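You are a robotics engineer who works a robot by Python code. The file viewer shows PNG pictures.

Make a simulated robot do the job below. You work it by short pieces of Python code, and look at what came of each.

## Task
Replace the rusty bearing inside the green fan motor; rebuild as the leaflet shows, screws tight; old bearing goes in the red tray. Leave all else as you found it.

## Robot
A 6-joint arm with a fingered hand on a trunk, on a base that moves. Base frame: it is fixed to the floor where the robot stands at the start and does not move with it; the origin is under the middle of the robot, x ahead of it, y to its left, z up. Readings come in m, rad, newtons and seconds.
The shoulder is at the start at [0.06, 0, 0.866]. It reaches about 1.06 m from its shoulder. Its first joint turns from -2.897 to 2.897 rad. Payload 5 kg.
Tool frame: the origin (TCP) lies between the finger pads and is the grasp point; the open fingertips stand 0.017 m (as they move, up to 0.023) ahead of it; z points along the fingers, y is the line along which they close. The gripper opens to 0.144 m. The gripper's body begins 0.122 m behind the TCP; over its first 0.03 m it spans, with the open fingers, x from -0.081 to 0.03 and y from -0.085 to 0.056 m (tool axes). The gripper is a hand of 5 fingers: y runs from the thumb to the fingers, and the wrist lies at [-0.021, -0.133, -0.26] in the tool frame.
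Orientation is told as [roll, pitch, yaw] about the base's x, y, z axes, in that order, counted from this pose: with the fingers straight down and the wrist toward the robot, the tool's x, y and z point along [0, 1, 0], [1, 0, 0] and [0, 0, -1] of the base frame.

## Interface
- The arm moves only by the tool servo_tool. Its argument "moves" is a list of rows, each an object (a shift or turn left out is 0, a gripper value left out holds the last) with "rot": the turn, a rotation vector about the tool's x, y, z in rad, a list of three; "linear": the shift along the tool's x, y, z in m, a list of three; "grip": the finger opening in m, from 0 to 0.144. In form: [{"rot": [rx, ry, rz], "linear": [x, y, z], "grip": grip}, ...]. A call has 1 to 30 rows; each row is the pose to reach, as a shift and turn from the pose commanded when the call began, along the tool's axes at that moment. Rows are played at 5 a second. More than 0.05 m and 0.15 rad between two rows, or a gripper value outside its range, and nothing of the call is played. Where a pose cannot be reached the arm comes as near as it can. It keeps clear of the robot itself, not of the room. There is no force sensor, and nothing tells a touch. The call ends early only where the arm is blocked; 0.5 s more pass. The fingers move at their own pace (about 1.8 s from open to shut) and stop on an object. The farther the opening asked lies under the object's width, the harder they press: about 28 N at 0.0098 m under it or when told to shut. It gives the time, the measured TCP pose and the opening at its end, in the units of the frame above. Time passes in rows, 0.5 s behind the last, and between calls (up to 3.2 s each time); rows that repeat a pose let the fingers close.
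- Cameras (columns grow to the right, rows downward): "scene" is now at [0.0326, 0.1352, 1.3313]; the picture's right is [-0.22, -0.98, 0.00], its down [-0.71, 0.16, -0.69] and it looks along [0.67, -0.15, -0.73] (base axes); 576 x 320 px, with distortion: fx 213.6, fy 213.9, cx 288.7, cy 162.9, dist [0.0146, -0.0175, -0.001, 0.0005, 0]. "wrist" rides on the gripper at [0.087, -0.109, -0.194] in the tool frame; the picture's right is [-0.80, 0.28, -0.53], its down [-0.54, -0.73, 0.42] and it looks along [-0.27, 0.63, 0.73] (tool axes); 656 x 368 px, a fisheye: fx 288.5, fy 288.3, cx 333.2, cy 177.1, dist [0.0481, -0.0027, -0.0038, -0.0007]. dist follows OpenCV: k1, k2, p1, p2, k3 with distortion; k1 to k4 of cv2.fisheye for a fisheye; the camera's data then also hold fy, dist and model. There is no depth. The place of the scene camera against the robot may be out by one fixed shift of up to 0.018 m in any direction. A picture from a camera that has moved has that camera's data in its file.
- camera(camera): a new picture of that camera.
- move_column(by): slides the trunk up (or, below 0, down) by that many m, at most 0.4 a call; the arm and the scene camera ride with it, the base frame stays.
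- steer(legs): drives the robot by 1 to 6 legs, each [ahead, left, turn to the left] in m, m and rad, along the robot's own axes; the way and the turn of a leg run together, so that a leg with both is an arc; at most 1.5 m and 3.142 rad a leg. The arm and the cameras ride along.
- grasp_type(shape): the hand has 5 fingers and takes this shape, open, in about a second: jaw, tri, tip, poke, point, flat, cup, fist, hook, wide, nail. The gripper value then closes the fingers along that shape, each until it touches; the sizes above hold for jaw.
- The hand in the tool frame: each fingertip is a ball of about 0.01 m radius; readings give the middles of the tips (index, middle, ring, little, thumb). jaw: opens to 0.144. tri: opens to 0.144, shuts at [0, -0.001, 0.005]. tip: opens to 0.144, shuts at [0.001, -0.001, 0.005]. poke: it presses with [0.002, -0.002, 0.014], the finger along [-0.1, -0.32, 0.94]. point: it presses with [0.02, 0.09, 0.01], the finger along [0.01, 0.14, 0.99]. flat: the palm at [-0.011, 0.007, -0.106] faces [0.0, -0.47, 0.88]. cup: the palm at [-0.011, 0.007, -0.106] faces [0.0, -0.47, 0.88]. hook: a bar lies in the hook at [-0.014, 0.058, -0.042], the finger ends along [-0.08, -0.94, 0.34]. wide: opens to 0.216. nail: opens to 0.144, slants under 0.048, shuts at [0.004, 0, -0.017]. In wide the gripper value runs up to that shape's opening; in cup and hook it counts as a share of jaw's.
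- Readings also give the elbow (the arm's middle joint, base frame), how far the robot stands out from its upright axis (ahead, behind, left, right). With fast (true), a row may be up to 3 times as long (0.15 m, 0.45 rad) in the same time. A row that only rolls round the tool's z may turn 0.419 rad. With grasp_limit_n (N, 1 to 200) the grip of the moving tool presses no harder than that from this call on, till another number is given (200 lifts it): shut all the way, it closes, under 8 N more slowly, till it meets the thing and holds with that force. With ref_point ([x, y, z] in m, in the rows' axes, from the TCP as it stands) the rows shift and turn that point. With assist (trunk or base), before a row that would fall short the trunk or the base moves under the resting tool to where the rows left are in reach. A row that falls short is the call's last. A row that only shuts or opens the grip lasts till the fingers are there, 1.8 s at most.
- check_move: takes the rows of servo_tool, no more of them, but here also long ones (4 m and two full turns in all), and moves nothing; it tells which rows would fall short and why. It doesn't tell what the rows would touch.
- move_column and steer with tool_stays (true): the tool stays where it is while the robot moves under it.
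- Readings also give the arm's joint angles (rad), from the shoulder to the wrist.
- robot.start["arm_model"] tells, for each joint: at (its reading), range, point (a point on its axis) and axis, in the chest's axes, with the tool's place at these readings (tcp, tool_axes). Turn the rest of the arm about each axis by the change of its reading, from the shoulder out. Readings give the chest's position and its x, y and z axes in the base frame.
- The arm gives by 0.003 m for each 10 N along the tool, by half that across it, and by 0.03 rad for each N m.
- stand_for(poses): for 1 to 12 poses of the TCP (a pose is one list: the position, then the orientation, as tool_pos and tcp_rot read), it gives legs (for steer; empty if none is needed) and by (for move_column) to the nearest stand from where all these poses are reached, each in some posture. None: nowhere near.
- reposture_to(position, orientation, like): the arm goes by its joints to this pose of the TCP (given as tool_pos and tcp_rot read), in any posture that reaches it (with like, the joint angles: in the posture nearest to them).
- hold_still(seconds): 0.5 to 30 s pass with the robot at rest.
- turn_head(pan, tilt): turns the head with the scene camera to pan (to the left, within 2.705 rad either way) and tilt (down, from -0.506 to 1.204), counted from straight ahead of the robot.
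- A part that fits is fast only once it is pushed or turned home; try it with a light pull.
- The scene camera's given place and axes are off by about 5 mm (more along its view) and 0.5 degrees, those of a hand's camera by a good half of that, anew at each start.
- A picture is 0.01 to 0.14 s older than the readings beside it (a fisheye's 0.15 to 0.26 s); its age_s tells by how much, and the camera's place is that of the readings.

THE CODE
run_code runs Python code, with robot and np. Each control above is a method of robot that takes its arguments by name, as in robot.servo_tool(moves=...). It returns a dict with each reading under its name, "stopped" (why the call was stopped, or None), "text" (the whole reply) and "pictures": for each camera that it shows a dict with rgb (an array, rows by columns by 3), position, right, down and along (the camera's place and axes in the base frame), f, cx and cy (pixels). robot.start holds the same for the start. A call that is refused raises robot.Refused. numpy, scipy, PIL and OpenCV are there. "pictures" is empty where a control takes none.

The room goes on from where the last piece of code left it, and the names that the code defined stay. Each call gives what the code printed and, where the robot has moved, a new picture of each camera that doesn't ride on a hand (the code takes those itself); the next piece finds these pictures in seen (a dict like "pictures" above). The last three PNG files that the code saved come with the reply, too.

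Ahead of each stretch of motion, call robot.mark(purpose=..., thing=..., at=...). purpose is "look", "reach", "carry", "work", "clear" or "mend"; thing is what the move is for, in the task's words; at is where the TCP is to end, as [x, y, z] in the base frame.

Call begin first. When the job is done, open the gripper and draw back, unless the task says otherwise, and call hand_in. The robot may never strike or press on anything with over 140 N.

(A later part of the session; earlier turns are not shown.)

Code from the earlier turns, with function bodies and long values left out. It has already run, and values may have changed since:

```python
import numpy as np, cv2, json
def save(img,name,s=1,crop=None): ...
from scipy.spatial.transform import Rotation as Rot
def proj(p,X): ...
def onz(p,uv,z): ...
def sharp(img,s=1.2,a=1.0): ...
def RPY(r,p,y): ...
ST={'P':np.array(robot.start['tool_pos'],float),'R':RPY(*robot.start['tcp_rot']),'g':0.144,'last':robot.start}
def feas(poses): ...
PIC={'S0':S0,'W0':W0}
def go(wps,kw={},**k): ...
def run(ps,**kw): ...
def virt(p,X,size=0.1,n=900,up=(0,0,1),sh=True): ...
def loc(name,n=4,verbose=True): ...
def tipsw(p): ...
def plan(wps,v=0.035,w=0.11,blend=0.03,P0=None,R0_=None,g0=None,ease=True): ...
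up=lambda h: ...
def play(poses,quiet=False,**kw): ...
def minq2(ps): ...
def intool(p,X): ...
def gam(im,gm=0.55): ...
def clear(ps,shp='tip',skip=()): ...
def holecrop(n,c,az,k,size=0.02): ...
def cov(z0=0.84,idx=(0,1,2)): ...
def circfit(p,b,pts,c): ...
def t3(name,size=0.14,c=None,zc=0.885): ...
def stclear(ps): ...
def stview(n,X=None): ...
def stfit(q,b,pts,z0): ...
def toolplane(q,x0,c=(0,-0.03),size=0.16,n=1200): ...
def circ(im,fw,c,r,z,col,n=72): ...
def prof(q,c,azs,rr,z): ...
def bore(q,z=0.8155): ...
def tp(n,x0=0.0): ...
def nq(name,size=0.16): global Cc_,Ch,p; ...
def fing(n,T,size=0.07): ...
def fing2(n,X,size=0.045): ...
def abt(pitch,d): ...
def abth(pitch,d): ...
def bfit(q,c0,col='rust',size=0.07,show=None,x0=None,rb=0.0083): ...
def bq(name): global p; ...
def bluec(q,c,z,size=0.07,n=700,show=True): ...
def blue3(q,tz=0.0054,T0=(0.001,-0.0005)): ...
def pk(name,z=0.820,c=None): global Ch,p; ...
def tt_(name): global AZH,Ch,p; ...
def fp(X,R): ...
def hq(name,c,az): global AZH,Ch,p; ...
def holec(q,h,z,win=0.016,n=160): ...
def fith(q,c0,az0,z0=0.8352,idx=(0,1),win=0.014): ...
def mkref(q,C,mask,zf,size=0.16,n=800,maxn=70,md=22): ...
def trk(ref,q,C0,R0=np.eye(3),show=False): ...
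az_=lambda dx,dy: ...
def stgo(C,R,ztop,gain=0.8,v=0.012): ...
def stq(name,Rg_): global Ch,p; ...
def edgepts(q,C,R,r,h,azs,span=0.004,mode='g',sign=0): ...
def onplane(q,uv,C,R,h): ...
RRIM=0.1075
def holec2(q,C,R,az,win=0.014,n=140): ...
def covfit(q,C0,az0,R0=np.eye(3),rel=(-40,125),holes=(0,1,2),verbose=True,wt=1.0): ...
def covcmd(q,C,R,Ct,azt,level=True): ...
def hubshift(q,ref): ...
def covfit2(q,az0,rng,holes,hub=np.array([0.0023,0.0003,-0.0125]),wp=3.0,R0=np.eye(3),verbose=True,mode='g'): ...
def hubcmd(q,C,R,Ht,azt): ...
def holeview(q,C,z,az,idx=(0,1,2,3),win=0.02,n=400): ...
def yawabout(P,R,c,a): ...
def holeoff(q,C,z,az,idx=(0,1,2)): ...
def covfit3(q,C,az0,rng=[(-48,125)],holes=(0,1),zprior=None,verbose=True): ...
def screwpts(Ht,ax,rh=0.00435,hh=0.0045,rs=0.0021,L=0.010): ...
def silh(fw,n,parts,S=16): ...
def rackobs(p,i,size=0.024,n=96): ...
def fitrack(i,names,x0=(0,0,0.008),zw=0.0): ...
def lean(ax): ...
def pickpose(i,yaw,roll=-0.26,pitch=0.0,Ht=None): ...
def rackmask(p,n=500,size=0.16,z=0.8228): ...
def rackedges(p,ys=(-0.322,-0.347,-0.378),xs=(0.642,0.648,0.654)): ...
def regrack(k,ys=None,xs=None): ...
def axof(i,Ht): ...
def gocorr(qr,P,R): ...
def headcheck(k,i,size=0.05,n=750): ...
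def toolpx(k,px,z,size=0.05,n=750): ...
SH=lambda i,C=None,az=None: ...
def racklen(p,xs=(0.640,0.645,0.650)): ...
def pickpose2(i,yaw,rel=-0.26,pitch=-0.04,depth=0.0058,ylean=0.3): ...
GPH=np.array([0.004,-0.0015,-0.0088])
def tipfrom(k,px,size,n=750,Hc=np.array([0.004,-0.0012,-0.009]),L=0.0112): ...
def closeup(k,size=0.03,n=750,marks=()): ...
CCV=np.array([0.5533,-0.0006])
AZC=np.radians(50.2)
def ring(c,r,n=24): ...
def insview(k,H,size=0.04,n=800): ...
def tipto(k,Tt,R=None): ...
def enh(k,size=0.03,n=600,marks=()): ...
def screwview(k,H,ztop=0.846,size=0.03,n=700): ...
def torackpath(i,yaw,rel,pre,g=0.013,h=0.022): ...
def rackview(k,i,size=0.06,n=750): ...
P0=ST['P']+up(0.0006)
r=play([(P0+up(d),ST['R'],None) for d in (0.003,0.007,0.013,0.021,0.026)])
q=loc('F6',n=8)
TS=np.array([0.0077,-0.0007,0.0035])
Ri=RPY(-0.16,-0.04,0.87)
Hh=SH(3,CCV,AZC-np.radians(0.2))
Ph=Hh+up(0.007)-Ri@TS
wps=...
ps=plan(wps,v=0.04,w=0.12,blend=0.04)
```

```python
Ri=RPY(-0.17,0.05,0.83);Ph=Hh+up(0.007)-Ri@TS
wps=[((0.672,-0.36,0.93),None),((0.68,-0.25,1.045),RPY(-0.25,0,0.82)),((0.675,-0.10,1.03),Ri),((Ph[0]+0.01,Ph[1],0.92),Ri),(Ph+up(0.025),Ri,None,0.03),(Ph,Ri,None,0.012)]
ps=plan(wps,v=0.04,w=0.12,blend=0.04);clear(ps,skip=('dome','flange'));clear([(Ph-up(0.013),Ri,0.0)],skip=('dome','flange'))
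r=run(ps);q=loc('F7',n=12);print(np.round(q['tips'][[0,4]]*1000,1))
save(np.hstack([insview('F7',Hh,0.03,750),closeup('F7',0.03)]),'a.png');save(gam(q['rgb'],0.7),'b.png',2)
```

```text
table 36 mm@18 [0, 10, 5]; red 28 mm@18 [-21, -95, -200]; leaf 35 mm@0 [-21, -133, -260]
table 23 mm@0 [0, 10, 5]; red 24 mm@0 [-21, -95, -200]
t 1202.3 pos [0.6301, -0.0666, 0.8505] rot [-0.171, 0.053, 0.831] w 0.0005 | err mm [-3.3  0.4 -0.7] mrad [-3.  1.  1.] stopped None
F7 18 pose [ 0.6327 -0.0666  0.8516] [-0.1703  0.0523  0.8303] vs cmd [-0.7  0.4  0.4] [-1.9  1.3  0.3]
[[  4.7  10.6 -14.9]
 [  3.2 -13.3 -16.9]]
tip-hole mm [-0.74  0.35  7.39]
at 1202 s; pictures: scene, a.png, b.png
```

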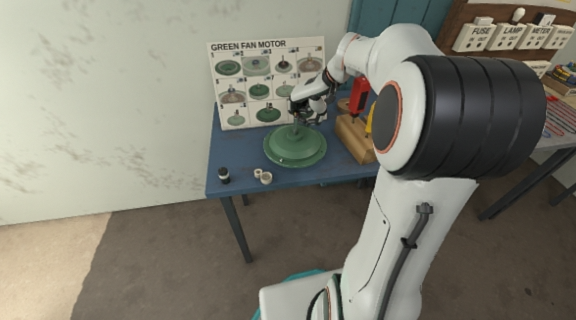

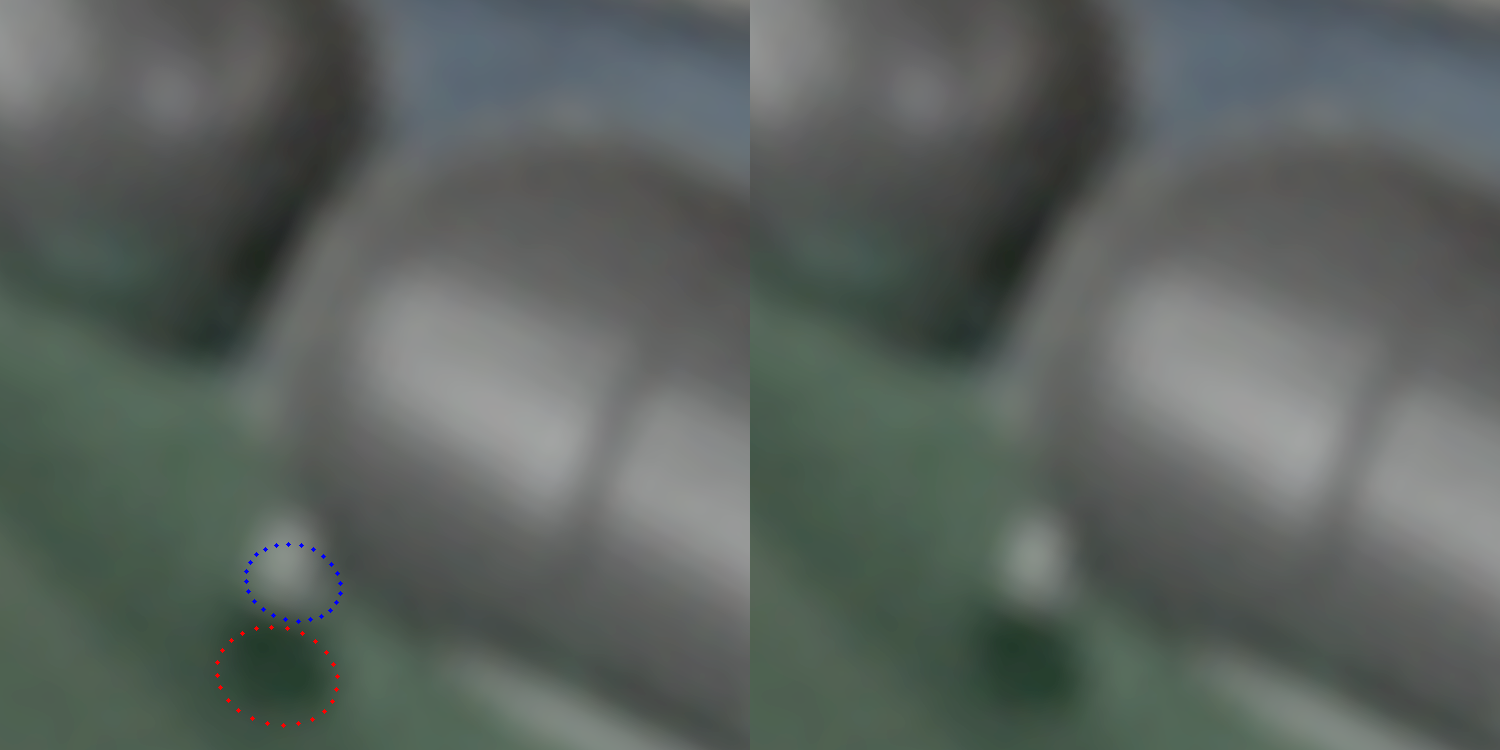

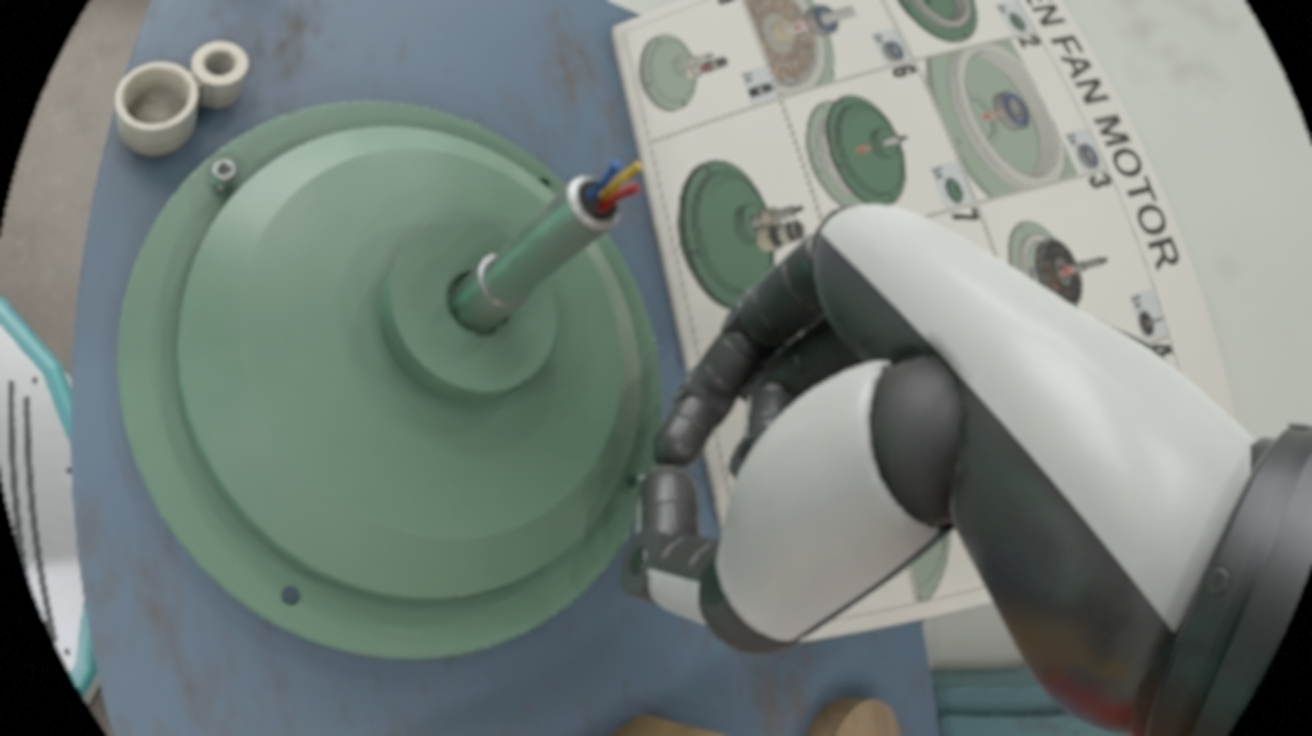

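```python
Cc,Rc,azc=covfit3(q,[CCV[0],CCV[1],0.8395],AZC,rng=[(0,75),(105,235)],holes=(0,2))
print(np.round(holec(q,Hh,Cc[2],0.012),4),np.round(Cc+Rc@np.array([0,-0.097,0]),4))
print(np.round(q['pose'][0]+q['pose'][1]@TS,4))
for k,rng in [('E9',[(40,150)]),('E10',[(40,150)]),('E17',[(40,150)])]:
    p=PIC[k];uv,a,st=edgepts(p,np.r_[CCV,0.8395],Rot.from_rotvec([0,0,AZC]).as_matrix(),RRIM,-0.0085,np.radians(np.arange(60,130,5)),span=0.004,mode='g',sign=-1)
    L=onplane(p,uv,np.r_[CCV,0.8395],np.eye(3),-0.0085);print(k,np.round((np.hypot(L[:,0],L[:,1])-RRIM)*1000,1))
```

```text
C [ 0.5535 -0.0002  0.8389] az 50.03 normal deg [-0.01  0.03] res [ 2.32  0.   -0.23  0.  ] 0.287
[ 0.6283 -0.0626  0.8389] [ 0.6279 -0.0625  0.8389]
[ 0.6269 -0.0626  0.8469]
E9 [-0.7 -0.7 -0.5 -0.6 -0.4 -0.1 -0.1  0.  -0.3 -0.1 -0.2 -0.3 -0.2 -0.3]
E10 [-0.3  0.3  0.3  0.1  0.8  0.4  0.7  1.   0.9  1.2  0.8  1.2  1.2  1.1]
E17 [-0.8 -0.6 -0.5 -0.8 -0.7 -0.5 -0.6 -0.6 -0.5 -0.1 -0.2 -0.2 -0.3 -0.3]
at 1202 s; pictures: none, as the robot has not moved
```

```python
def tiprel(k,i,rng,holes,verbose=True):
    p=PIC[k];C,R,az=covfit3(p,[CCV[0],CCV[1],0.8392],np.radians(50),rng=rng,holes=holes,verbose=verbose)
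    H=C+R@np.array([0.097*np.cos(i*np.pi/2),0.097*np.sin(i*np.pi/2),0]);T=p['pose'][0]+p['pose'][1]@TS
    print('hole',np.round(H,4),'tip-hole mm',np.round((T-H)*1000,2));return H,T
P1=ST['P']+np.array([0.001,0.0,-0.006])
r=go([(P1,None,None,0.003)]);q=loc('F8',n=12);H,T=tiprel('F8',3,[(0,75),(105,235)],(2,));save(np.hstack([insview('F8',H,0.03,750),closeup('F8',0.03)]),'a.png')
```

```text
t 1203.6 pos [0.6333, -0.0678, 0.8468] rot [-0.171, 0.053, 0.831] w 0.0014 | err mm [-1.1 -0.8  1.6] mrad [-3.  1.  1.] stopped None
F8 16 pose [ 0.6346 -0.0672  0.8454] [-0.1707  0.0518  0.8311] vs cmd [ 0.2 -0.2  0.2] [-1.8  0.7  1.1]
C [ 0.5536 -0.0004  0.8386] az 49.94 normal deg [ 0.12 -0.24] res [-0.23 -0.  ] 0.09
hole [ 0.6279 -0.0628  0.8382] tip-hole mm [ 0.95 -0.35  2.53]
tip-hole mm [ 0.95 -0.35  2.53]
at 1204 s; pictures: scene, a.png
```

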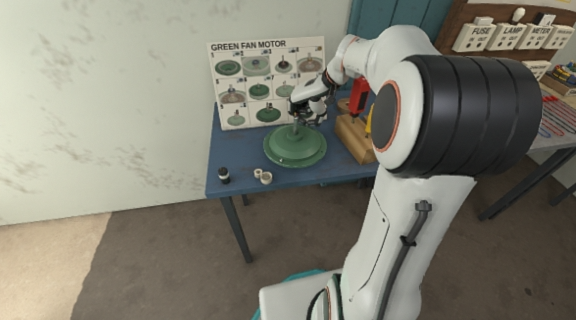

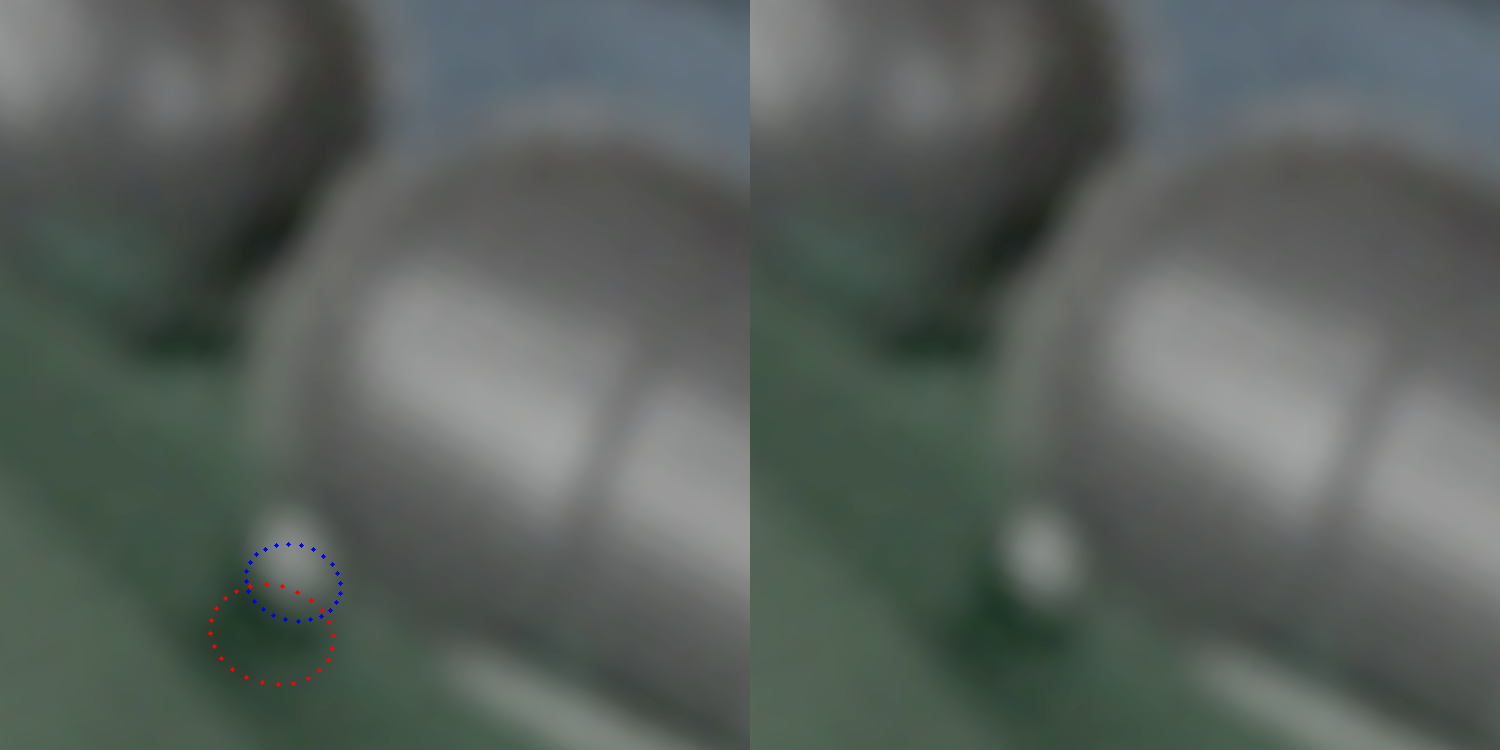

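```python
P0=ST['P'].copy();R_=ST['R'];s_=np.array([-0.0016,0.0007,0])
r=play([(P0+s_*0.8+up(0),R_,None),(P0+s_+up(-0.0008),R_,None),(P0+s_+up(-0.002),R_,None),(P0+s_+up(-0.0032),R_,None),(P0+s_+up(-0.0042),R_,None)])
q=loc('F9',n=12);print(np.round(q['tips'][[0,4]]*1000,1));H,T=tiprel('F9',3,[(0,75),(105,235)],(2,));save(np.hstack([insview('F9',H,0.03,750),closeup('F9',0.03)]),'a.png')
```

```text
t 1205.1 pos [0.6317, -0.0671, 0.8431] rot [-0.172, 0.05, 0.831] w 0.0027 | err mm [-1.1 -0.8  2.1] mrad [-1. -1.  1.] stopped None
F9 17 pose [ 0.6329 -0.0667  0.8439] [-0.1713  0.0497  0.8307] vs cmd [ 0.1 -0.5  2.9] [-0.6 -1.2  0.8]
[[  5.5  10.1 -15.5]
 [  3.4 -14.1 -17.4]]
C [ 0.5538 -0.0004  0.8383] az 49.89 normal deg [ 0.16 -0.29] res [-0.17 -0.  ] 0.079
hole [ 0.628  -0.0629  0.8378] tip-hole mm [-0.86  0.17  1.39]
tip-hole mm [-0.86  0.17  1.39]
at 1205 s; pictures: scene, a.png
```

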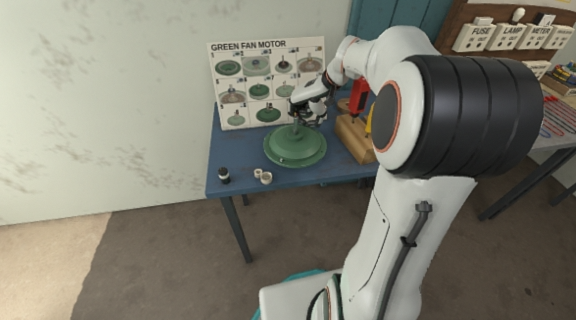

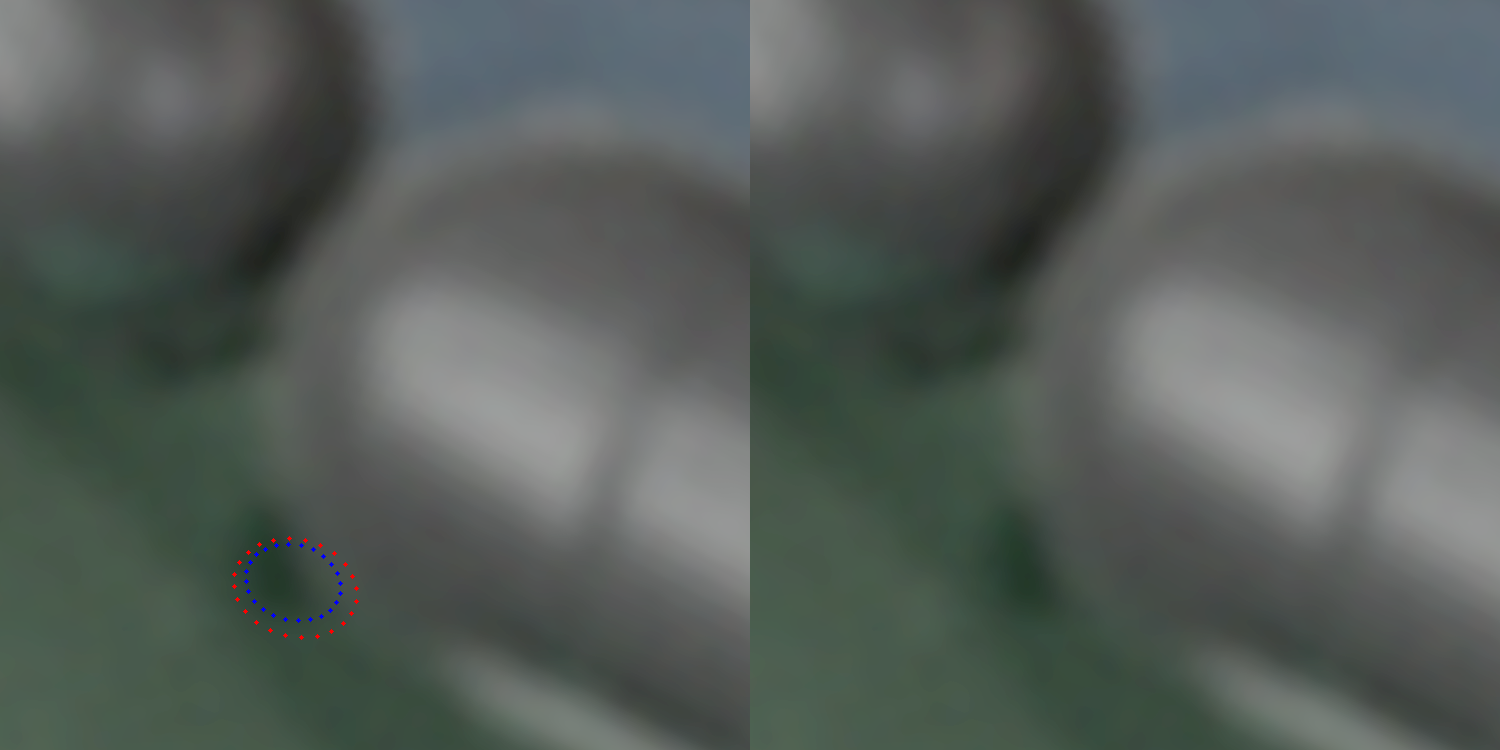

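```python
q=loc('F9b',n=24)
save(np.hstack([enh('F7'),enh('F8'),enh('F9b',marks=[(ring(H,0.0026),(255,0,0))])]),'a.png')
for k in ['F7','F8','F9']: print(k,PIC[k]['q'],np.round(PIC[k]['raw'][0],4),np.round(PIC[k]['cmd'][0],4))
```

```text
F9b 17 pose [ 0.6329 -0.0668  0.8439] [-0.1713  0.0496  0.8308] vs cmd [ 0.1 -0.5  2.9] [-0.6 -1.2  0.8]
F7 [ 0.288  0.148  0.     1.742  0.302  1.077 -1.758] [ 0.6321 -0.0683  0.8504] [ 0.6334 -0.067   0.8512]
F8 [ 0.286  0.157  0.     1.745  0.311  1.066 -1.761] [ 0.6326 -0.0689  0.8442] [ 0.6344 -0.067   0.8452]
F9 [ 0.286  0.155  0.     1.752  0.316  1.059 -1.763] [ 0.6332 -0.0663  0.8432] [ 0.6328 -0.0663  0.841 ]
at 1205 s; pictures: a.png
```

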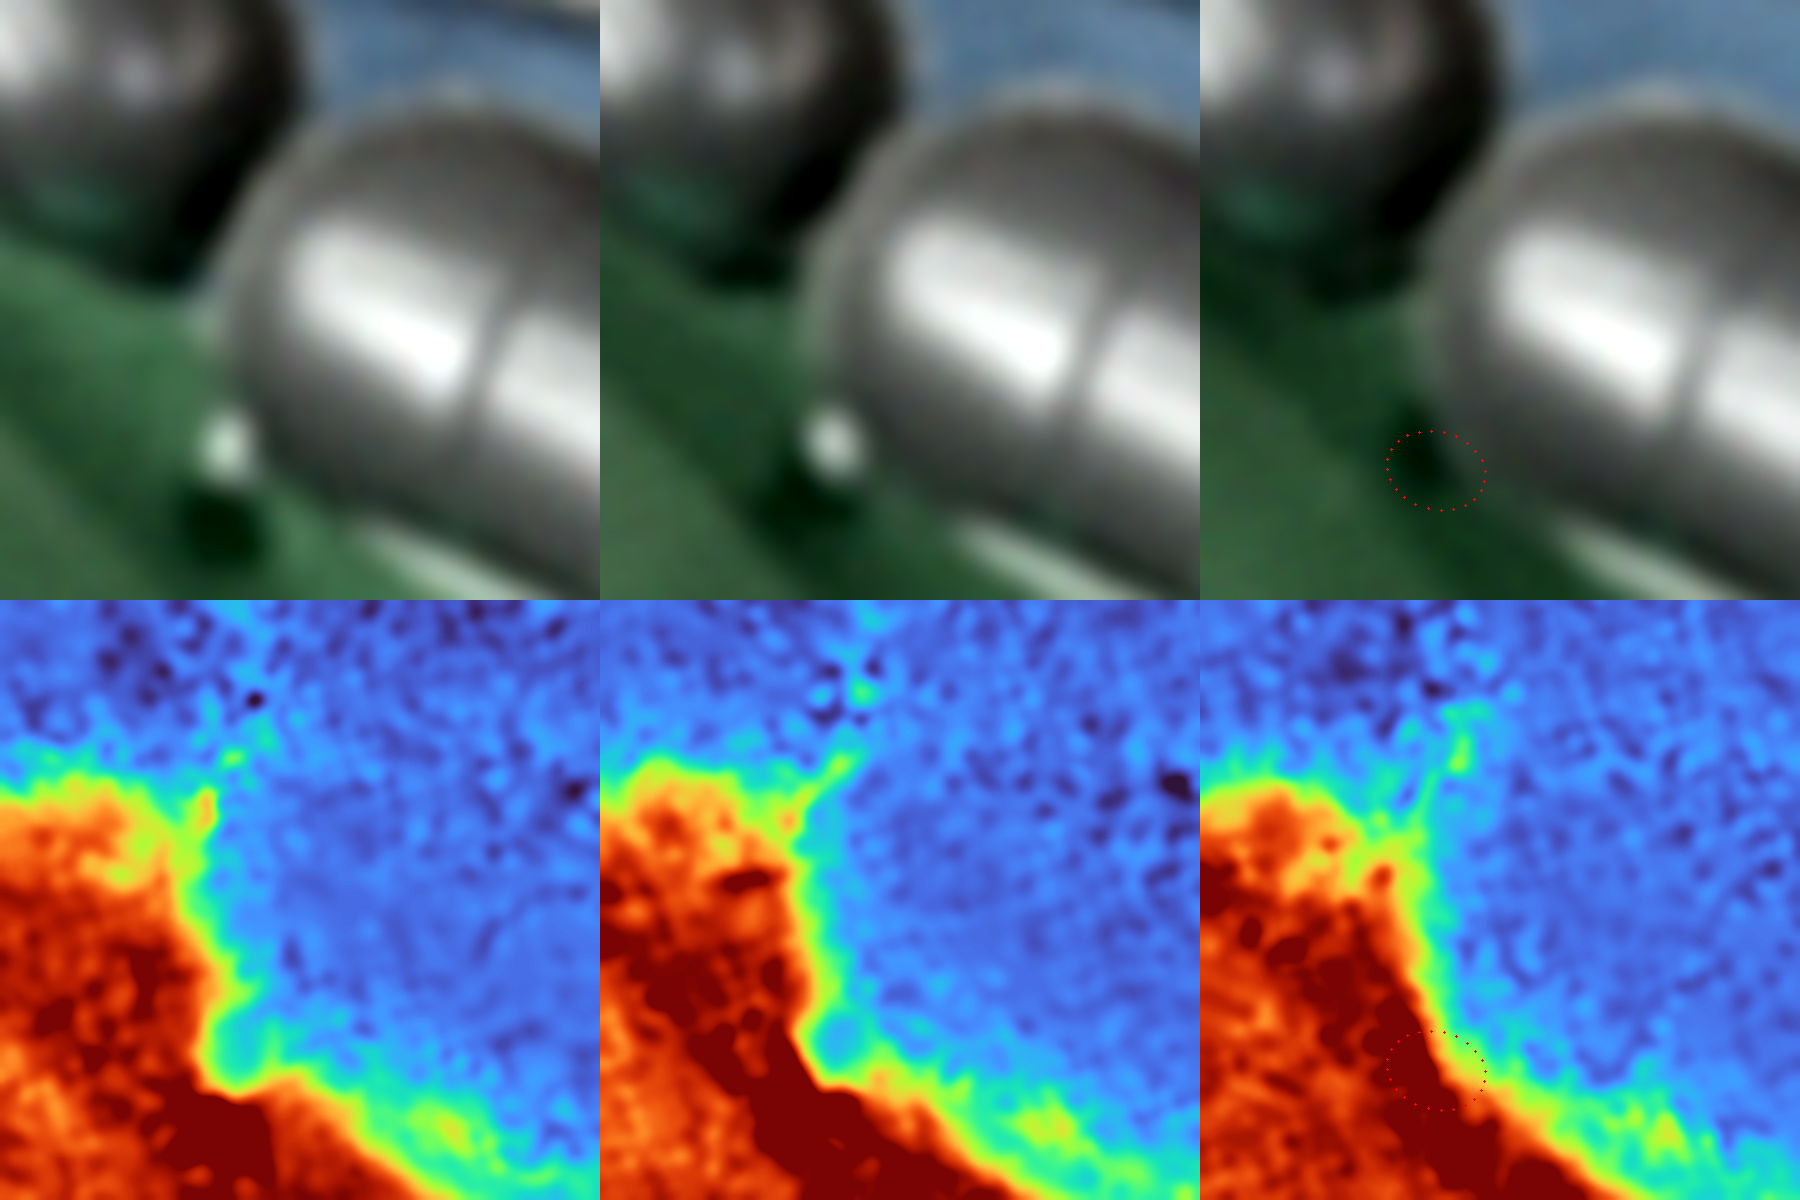

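```python
robot.mark(purpose='mend',thing='screw (into the top cover)',at=[0.633,-0.0665,0.838])
P0=ST['P'].copy();R_=ST['R']
r=play([(P0+[0.0008,-0.0004,0.001],R_,None),(P0+[0.002,-0.001,0.0016],R_,None),(P0+[0.003,-0.0016,0.002],R_,None)])
q=loc('F10',n=16);print(np.round(q['tips'][[0,4]]*1000,1));H,T=tiprel('F10',3,[(0,75),(105,235)],(2,));save(np.hstack([enh('F8'),enh('F10',marks=[(ring(H,0.0026),(255,0,0))])]),'a.png')
```

```text
t 1206.0 pos [0.6348, -0.0671, 0.8447] rot [-0.172, 0.05, 0.831] w 0.0018 | err mm [-1.   0.8  1.7] mrad [-1. -1.  1.] stopped None
F10 16 pose [ 0.6349 -0.068   0.844 ] [-0.1699  0.0507  0.8311] vs cmd [-0.9 -0.1  1. ] [-0.4  0.5  1.1]
[[  5.5  10.1 -15.5]
 [  3.4 -14.1 -17.4]]
C [ 0.5538 -0.0004  0.8383] az 49.97 normal deg [ 0.17 -0.28] res [-0.21  0.  ] 0.096
hole [ 0.6281 -0.0628  0.8377] tip-hole mm [ 0.97 -1.2   1.57]
at 1206 s; pictures: scene, a.png
```

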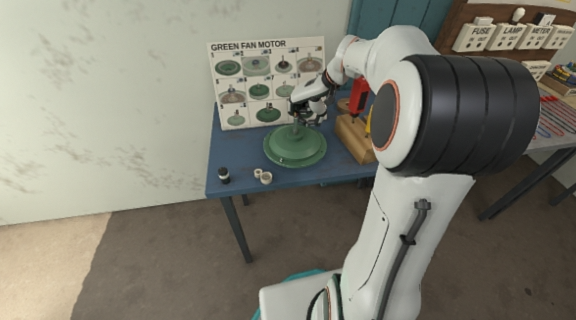

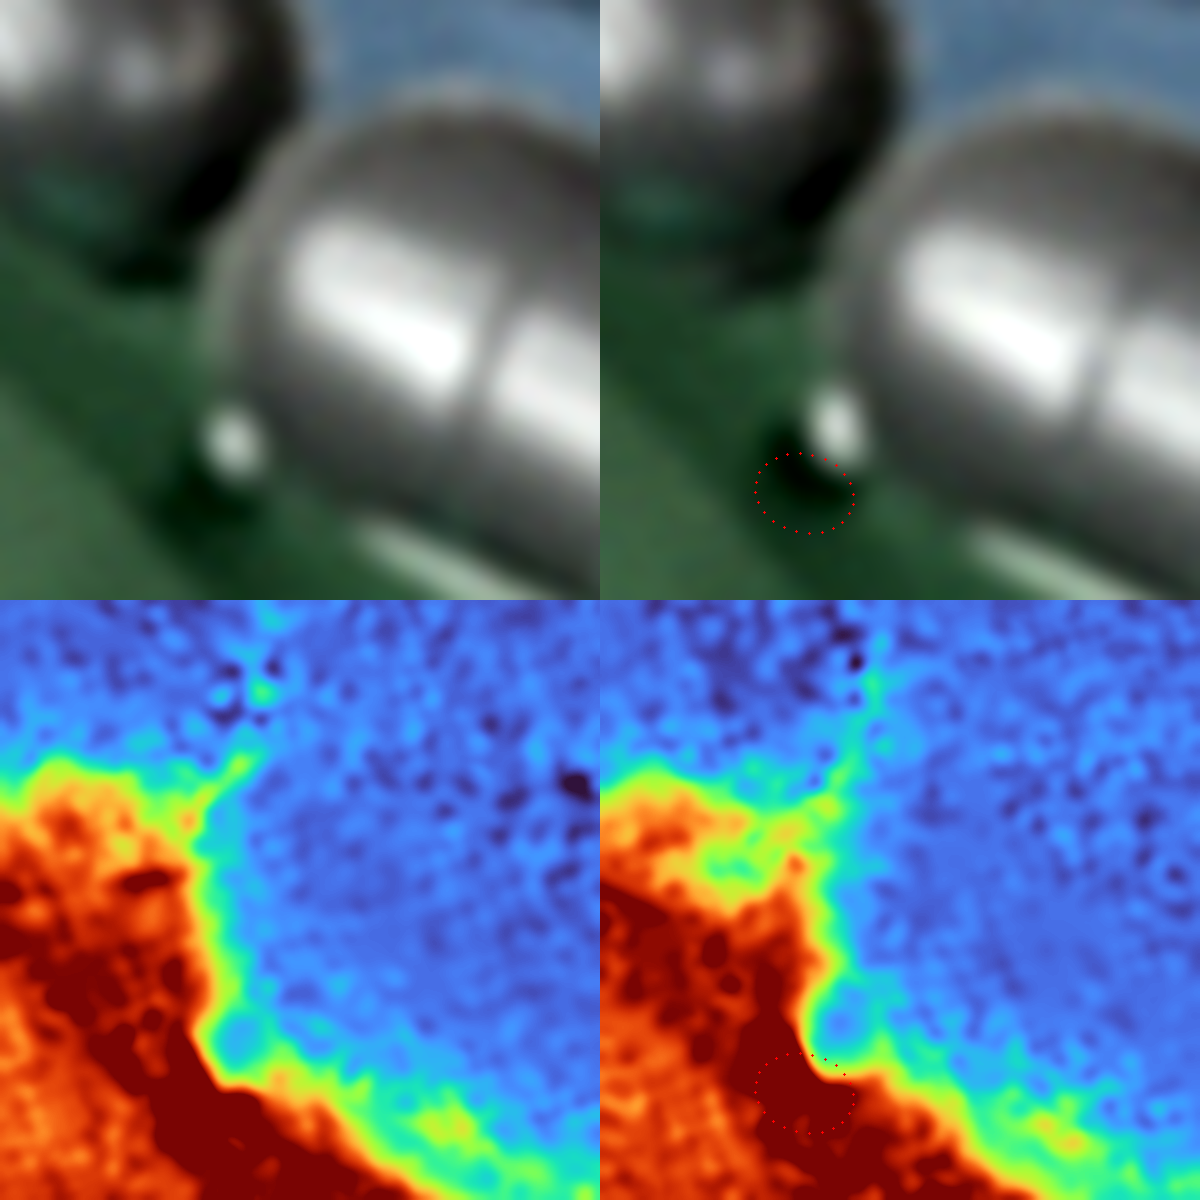

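```python
def pxworld(k,px,z,size=0.03,n=600):
    p=PIC[k];X=p['pose'][0]+p['pose'][1]@GPH;im,b,fw=virt(p,X,size,n,up=-p['pose'][1][:,2]);return onz(p,b(*px),z)[0]
Tw=pxworld('F10',(244,444),H[2]);print(np.round((Tw-H)*1000,2),np.round(intool(PIC['F10'],Tw)*1000,1))
TS=intool(PIC['F10'],Tw);s_=np.r_[(H-Tw)[:2],0]
P0=ST['P'].copy();R_=ST['R']
r=play([(P0+up(0.002),R_,None),(P0+up(0.004),R_,None),(P0+s_*0.6+up(0.0042),R_,None),(P0+s_+up(0.004),R_,None),(P0+s_+up(0.0036),R_,None)])
q=loc('F11',n=16);print(np.round(q['tips'][[0,4]]*1000,1));H,T=tiprel('F11',3,[(0,75),(105,235)],(2,));save(np.hstack([enh('F10'),enh('F11',marks=[(ring(H,0.0026),(255,0,0)),(ring(T,0.002),(255,255,0))])]),'a.png')
```

```text
[ 3.77 -1.51  0.  ] [5.7 1.  5.3]
t 1207.2 pos [0.6307, -0.0665, 0.8461] rot [-0.172, 0.05, 0.831] w 0.0002 | err mm [-1.3 -0.1 -0.5] mrad [-1. -1.  1.] stopped None
F11 17 pose [ 0.6332 -0.0671  0.8465] [-0.1704  0.0514  0.8309] vs cmd [ 1.2 -0.7 -0.1] [-1.2  0.7  0.9]
[[  4.5  10.3 -14.6]
 [  3.  -13.1 -17.4]]
C [ 0.5536 -0.0003  0.8386] az 49.95 normal deg [ 0.02 -0.09] res [-0.26 -0.  ] 0.102
hole [ 0.6279 -0.0627  0.8384] tip-hole mm [ 2.33 -0.66  1.75]
at 1207 s; pictures: scene, a.png
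```

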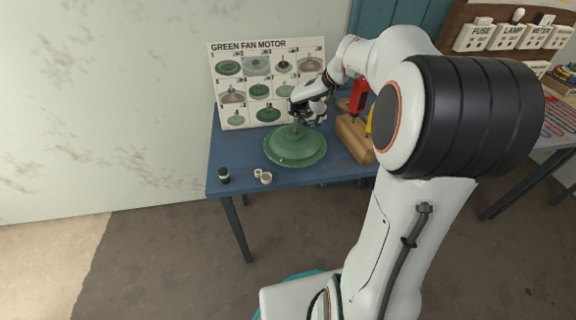

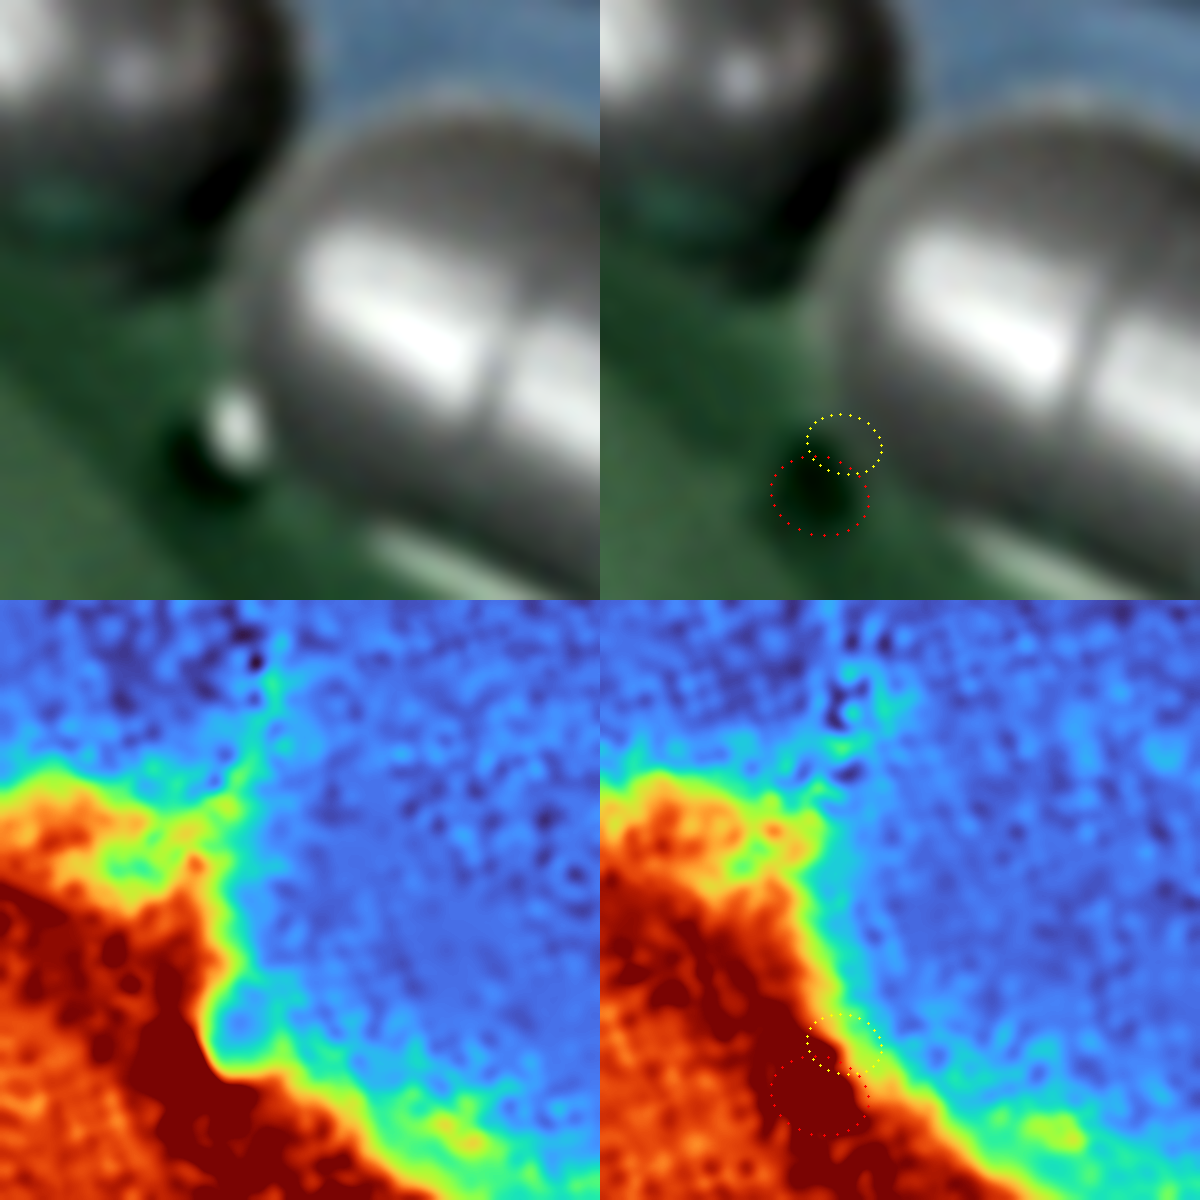

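```python
P0=ST['P'].copy();R_=ST['R'];s_=np.array([-0.0003,0.0047,0])
r=play([(P0+up(0.002),R_,None),(P0+s_*0.6+up(0.0022),R_,None),(P0+s_+up(0.0015),R_,None),(P0+s_+up(-0.0005),R_,None),(P0+s_+up(-0.002),R_,None),(P0+s_+up(-0.0036),R_,None)])
q=loc('F12',n=16);print(np.round(q['tips'][[0,4]]*1000,1));H,T=tiprel('F12',3,[(0,75),(105,235)],(2,));save(np.hstack([enh('F11'),enh('F12',marks=[(ring(H,0.0026),(255,0,0))])]),'a.png')
```

```text
t 1208.6 pos [0.6326, -0.0616, 0.8444] rot [-0.172, 0.05, 0.831] w 0.0008 | err mm [0.9 0.1 1.4] mrad [-1. -1.  1.] stopped None
F12 18 pose [ 0.6318 -0.0618  0.8457] [-0.1705  0.0521  0.8311] vs cmd [ 0.  -0.1  2.7] [-1.8  1.   1.1]
[[  4.7   9.9 -16.7]
 [  3.  -13.1 -17.4]]
C [ 0.5537 -0.0004  0.8386] az 49.92 normal deg [ 0.16 -0.13] res [-0.19 -0.  ] 0.092
hole [ 0.628  -0.0629  0.8383] tip-hole mm [0.81 4.75 1.13]
at 1209 s; pictures: scene, a.png
```

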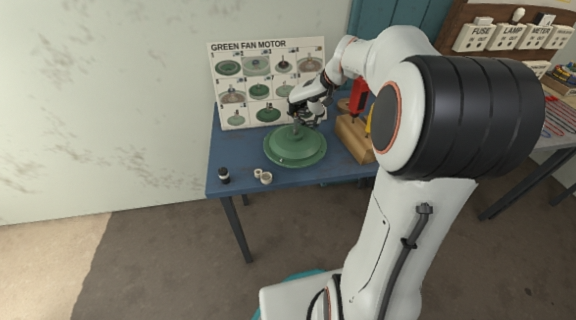

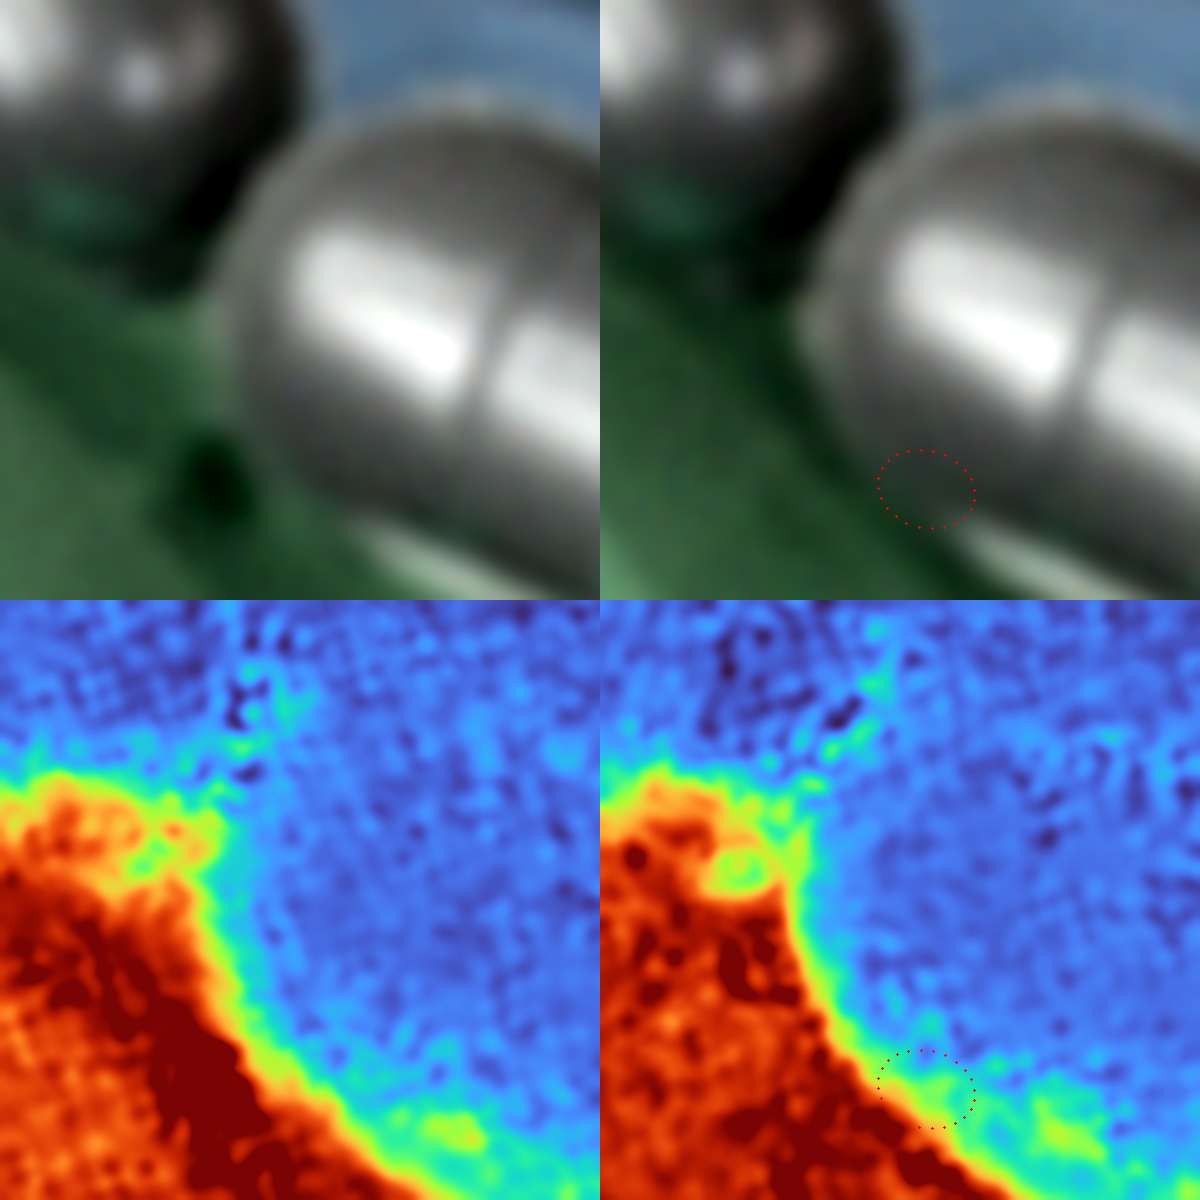

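```python
p=PIC['F12'];T_=tipsw(p)[[0,4]];print(np.round(T_,4),np.round(np.linalg.norm(T_[:,:2]-[0.5537,-0.0004],axis=1),4))
# radial profile strips of the dome, from two views
def strip(p,C,az,z,r0=0.06,r1=0.115,n=550):
    r=np.linspace(r0,r1,n);a=az+np.linspace(-0.08,0.08,60)[:,None];P=np.stack([C[0]+r*np.cos(a),C[1]+r*np.sin(a),z+0*a*r],-1)
    uv=proj(p,P.reshape(-1,3)).reshape(60,n,2).astype(np.float32);im=cv2.remap(sharp(p['rgb']),uv[...,0],uv[...,1],cv2.INTER_CUBIC)
    return np.clip((im.astype(float)-40)*2.2,0,255).astype(np.uint8)
ims=[]
for k,az in [('F7',230),('F7',190),('F7',330-360),('F7',10),('CV13',140),('CV13',60),('E17',165),('E9',175)]:
    p=PIC[k];a=np.radians(az);er=np.array([np.cos(a),np.sin(a)]);X=np.array([0.5537,-0.0004])+0.088*er;t=((X-p['position'][:2])@er)/(p['position'][2]-0.839)
    im=np.ascontiguousarray(cv2.resize(strip(p,(0.5537,-0.0004),a,0.839),None,fx=2,fy=1.5))
    for rr in range(60,116,5): cv2.line(im,((rr-60)*20,0),((rr-60)*20,12),(255,0,0),1);cv2.putText(im,str(rr),((rr-60)*20+2,24),0,0.4,(255,0,0),1)
    cv2.putText(im,'%s %d t=%.2f'%(k,az,t),(5,80),0,0.6,(255,255,0),1);ims.append(im)
save(np.vstack(ims),'a.png')
```

```text
[[ 0.6335 -0.0488  0.8608]
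 [ 0.6192 -0.0668  0.863 ]] [0.0933 0.0933]
at 1209 s; pictures: a.png
```

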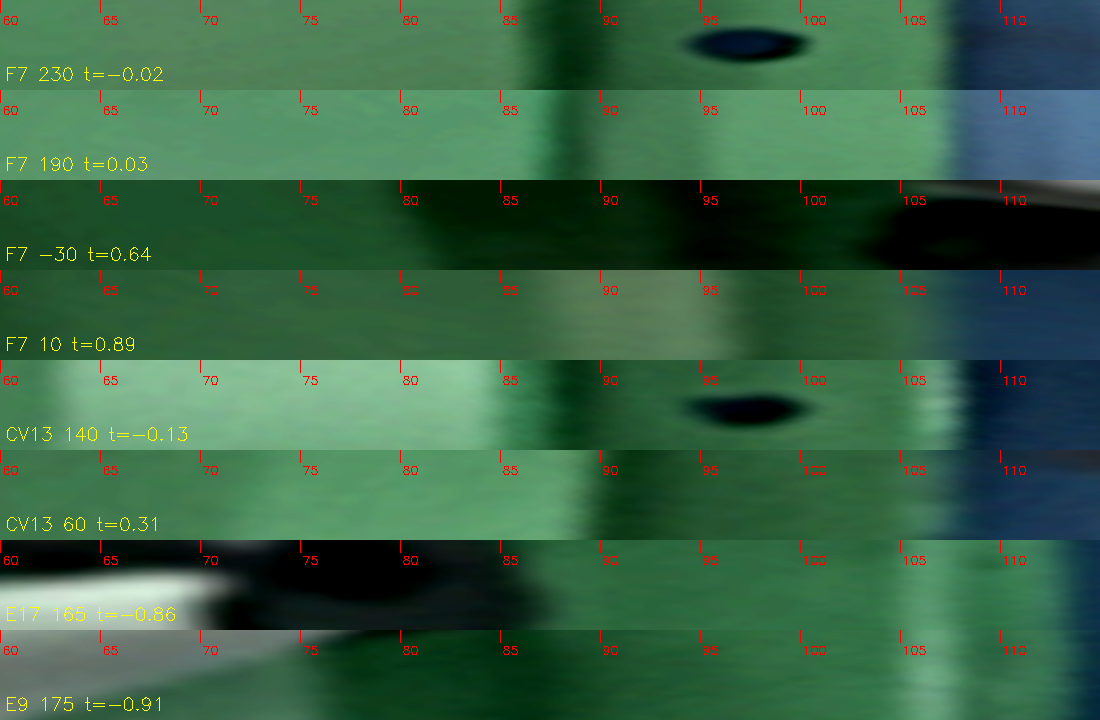

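```python
P0=ST['P'].copy();R_=ST['R']
r=play([(P0+[0.0003,-0.0012,0.0006],R_,None),(P0+[0.0008,-0.0027,0.001],R_,None),(P0+[0.0013,-0.0042,0.001],R_,None)])
q=loc('F13',n=16);print(np.round(q['tips'][[0,4]]*1000,1));H,T=tiprel('F13',3,[(0,75),(105,235)],(2,));save(np.hstack([enh('F12'),enh('F13',marks=[(ring(H,0.0026),(255,0,0))])]),'a.png')
```

```text
t 1209.6 pos [0.6322, -0.0663, 0.8431] rot [-0.169, 0.053, 0.832] w 0.0 | err mm [-0.8 -0.4 -0.9] mrad [-2.  3.  2.] stopped None
F13 18 pose [ 0.6329 -0.0665  0.8439] [-0.1696  0.0517  0.8322] vs cmd [-0.2 -0.7 -0.1] [-1.   1.5  2.1]
[[  4.5   9.9 -14.8]
 [  3.  -13.1 -17.4]]
C [ 0.5538 -0.0006  0.8387] az 49.96 normal deg [ 0.11 -0.2 ] res [-0.24  0.  ] 0.088
hole [ 0.6281 -0.063   0.8383] tip-hole mm [ 1.75  0.13 -0.75]
at 1210 s; pictures: scene, a.png
```

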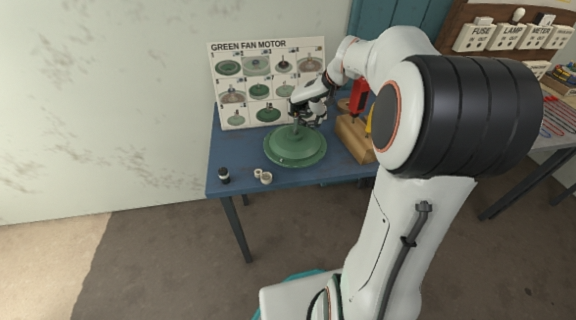

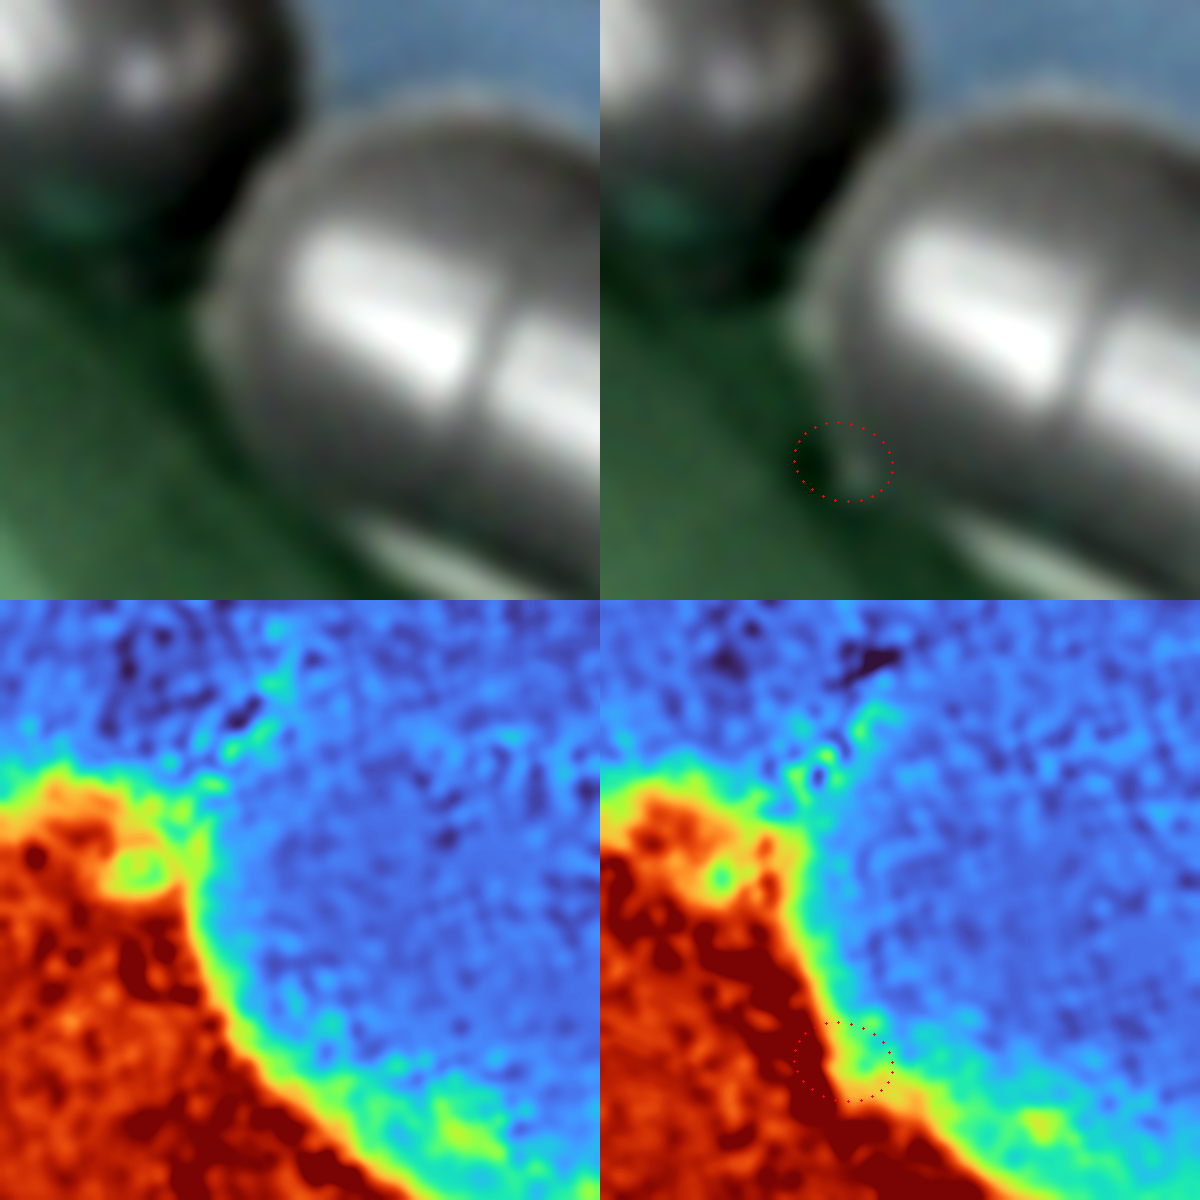

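```python
P0=ST['P'].copy();R_=ST['R']
r=play([(P0+[-0.0002,0.0005,-0.001],R_,None),(P0+[-0.0004,0.001,-0.002],R_,None),(P0+[-0.0004,0.001,-0.0031],R_,None),(P0+[-0.0004,0.001,-0.0042],R_,None)])
q=loc('F14',n=16);print(np.round(q['tips'][[0,4]]*1000,1));H,T=tiprel('F14',3,[(0,75),(105,235)],(2,));save(np.hstack([enh('F13'),enh('F14',marks=[(ring(H,0.0026),(255,0,0))])])[:600],'a.png')
```

```text
t 1211.0 pos [0.6327, -0.0658, 0.8413] rot [-0.169, 0.053, 0.831] w 0.0 | err mm [ 0.1 -0.9  1.5] mrad [-2.  3.  1.] stopped None
F14 18 pose [ 0.6336 -0.0658  0.84  ] [-0.1697  0.0515  0.8318] vs cmd [ 0.9 -0.9  0.2] [-0.9  1.3  1.8]
[[  5.5   9.3 -14.1]
 [  3.  -13.1 -17.4]]
C [ 0.5538 -0.0004  0.8383] az 50.05 normal deg [-0.06 -0.18] res [-0.27  0.  ] 0.11
hole [ 0.6282 -0.0627  0.8382] tip-hole mm [ 2.35  0.57 -4.53]
at 1211 s; pictures: scene, a.png
```

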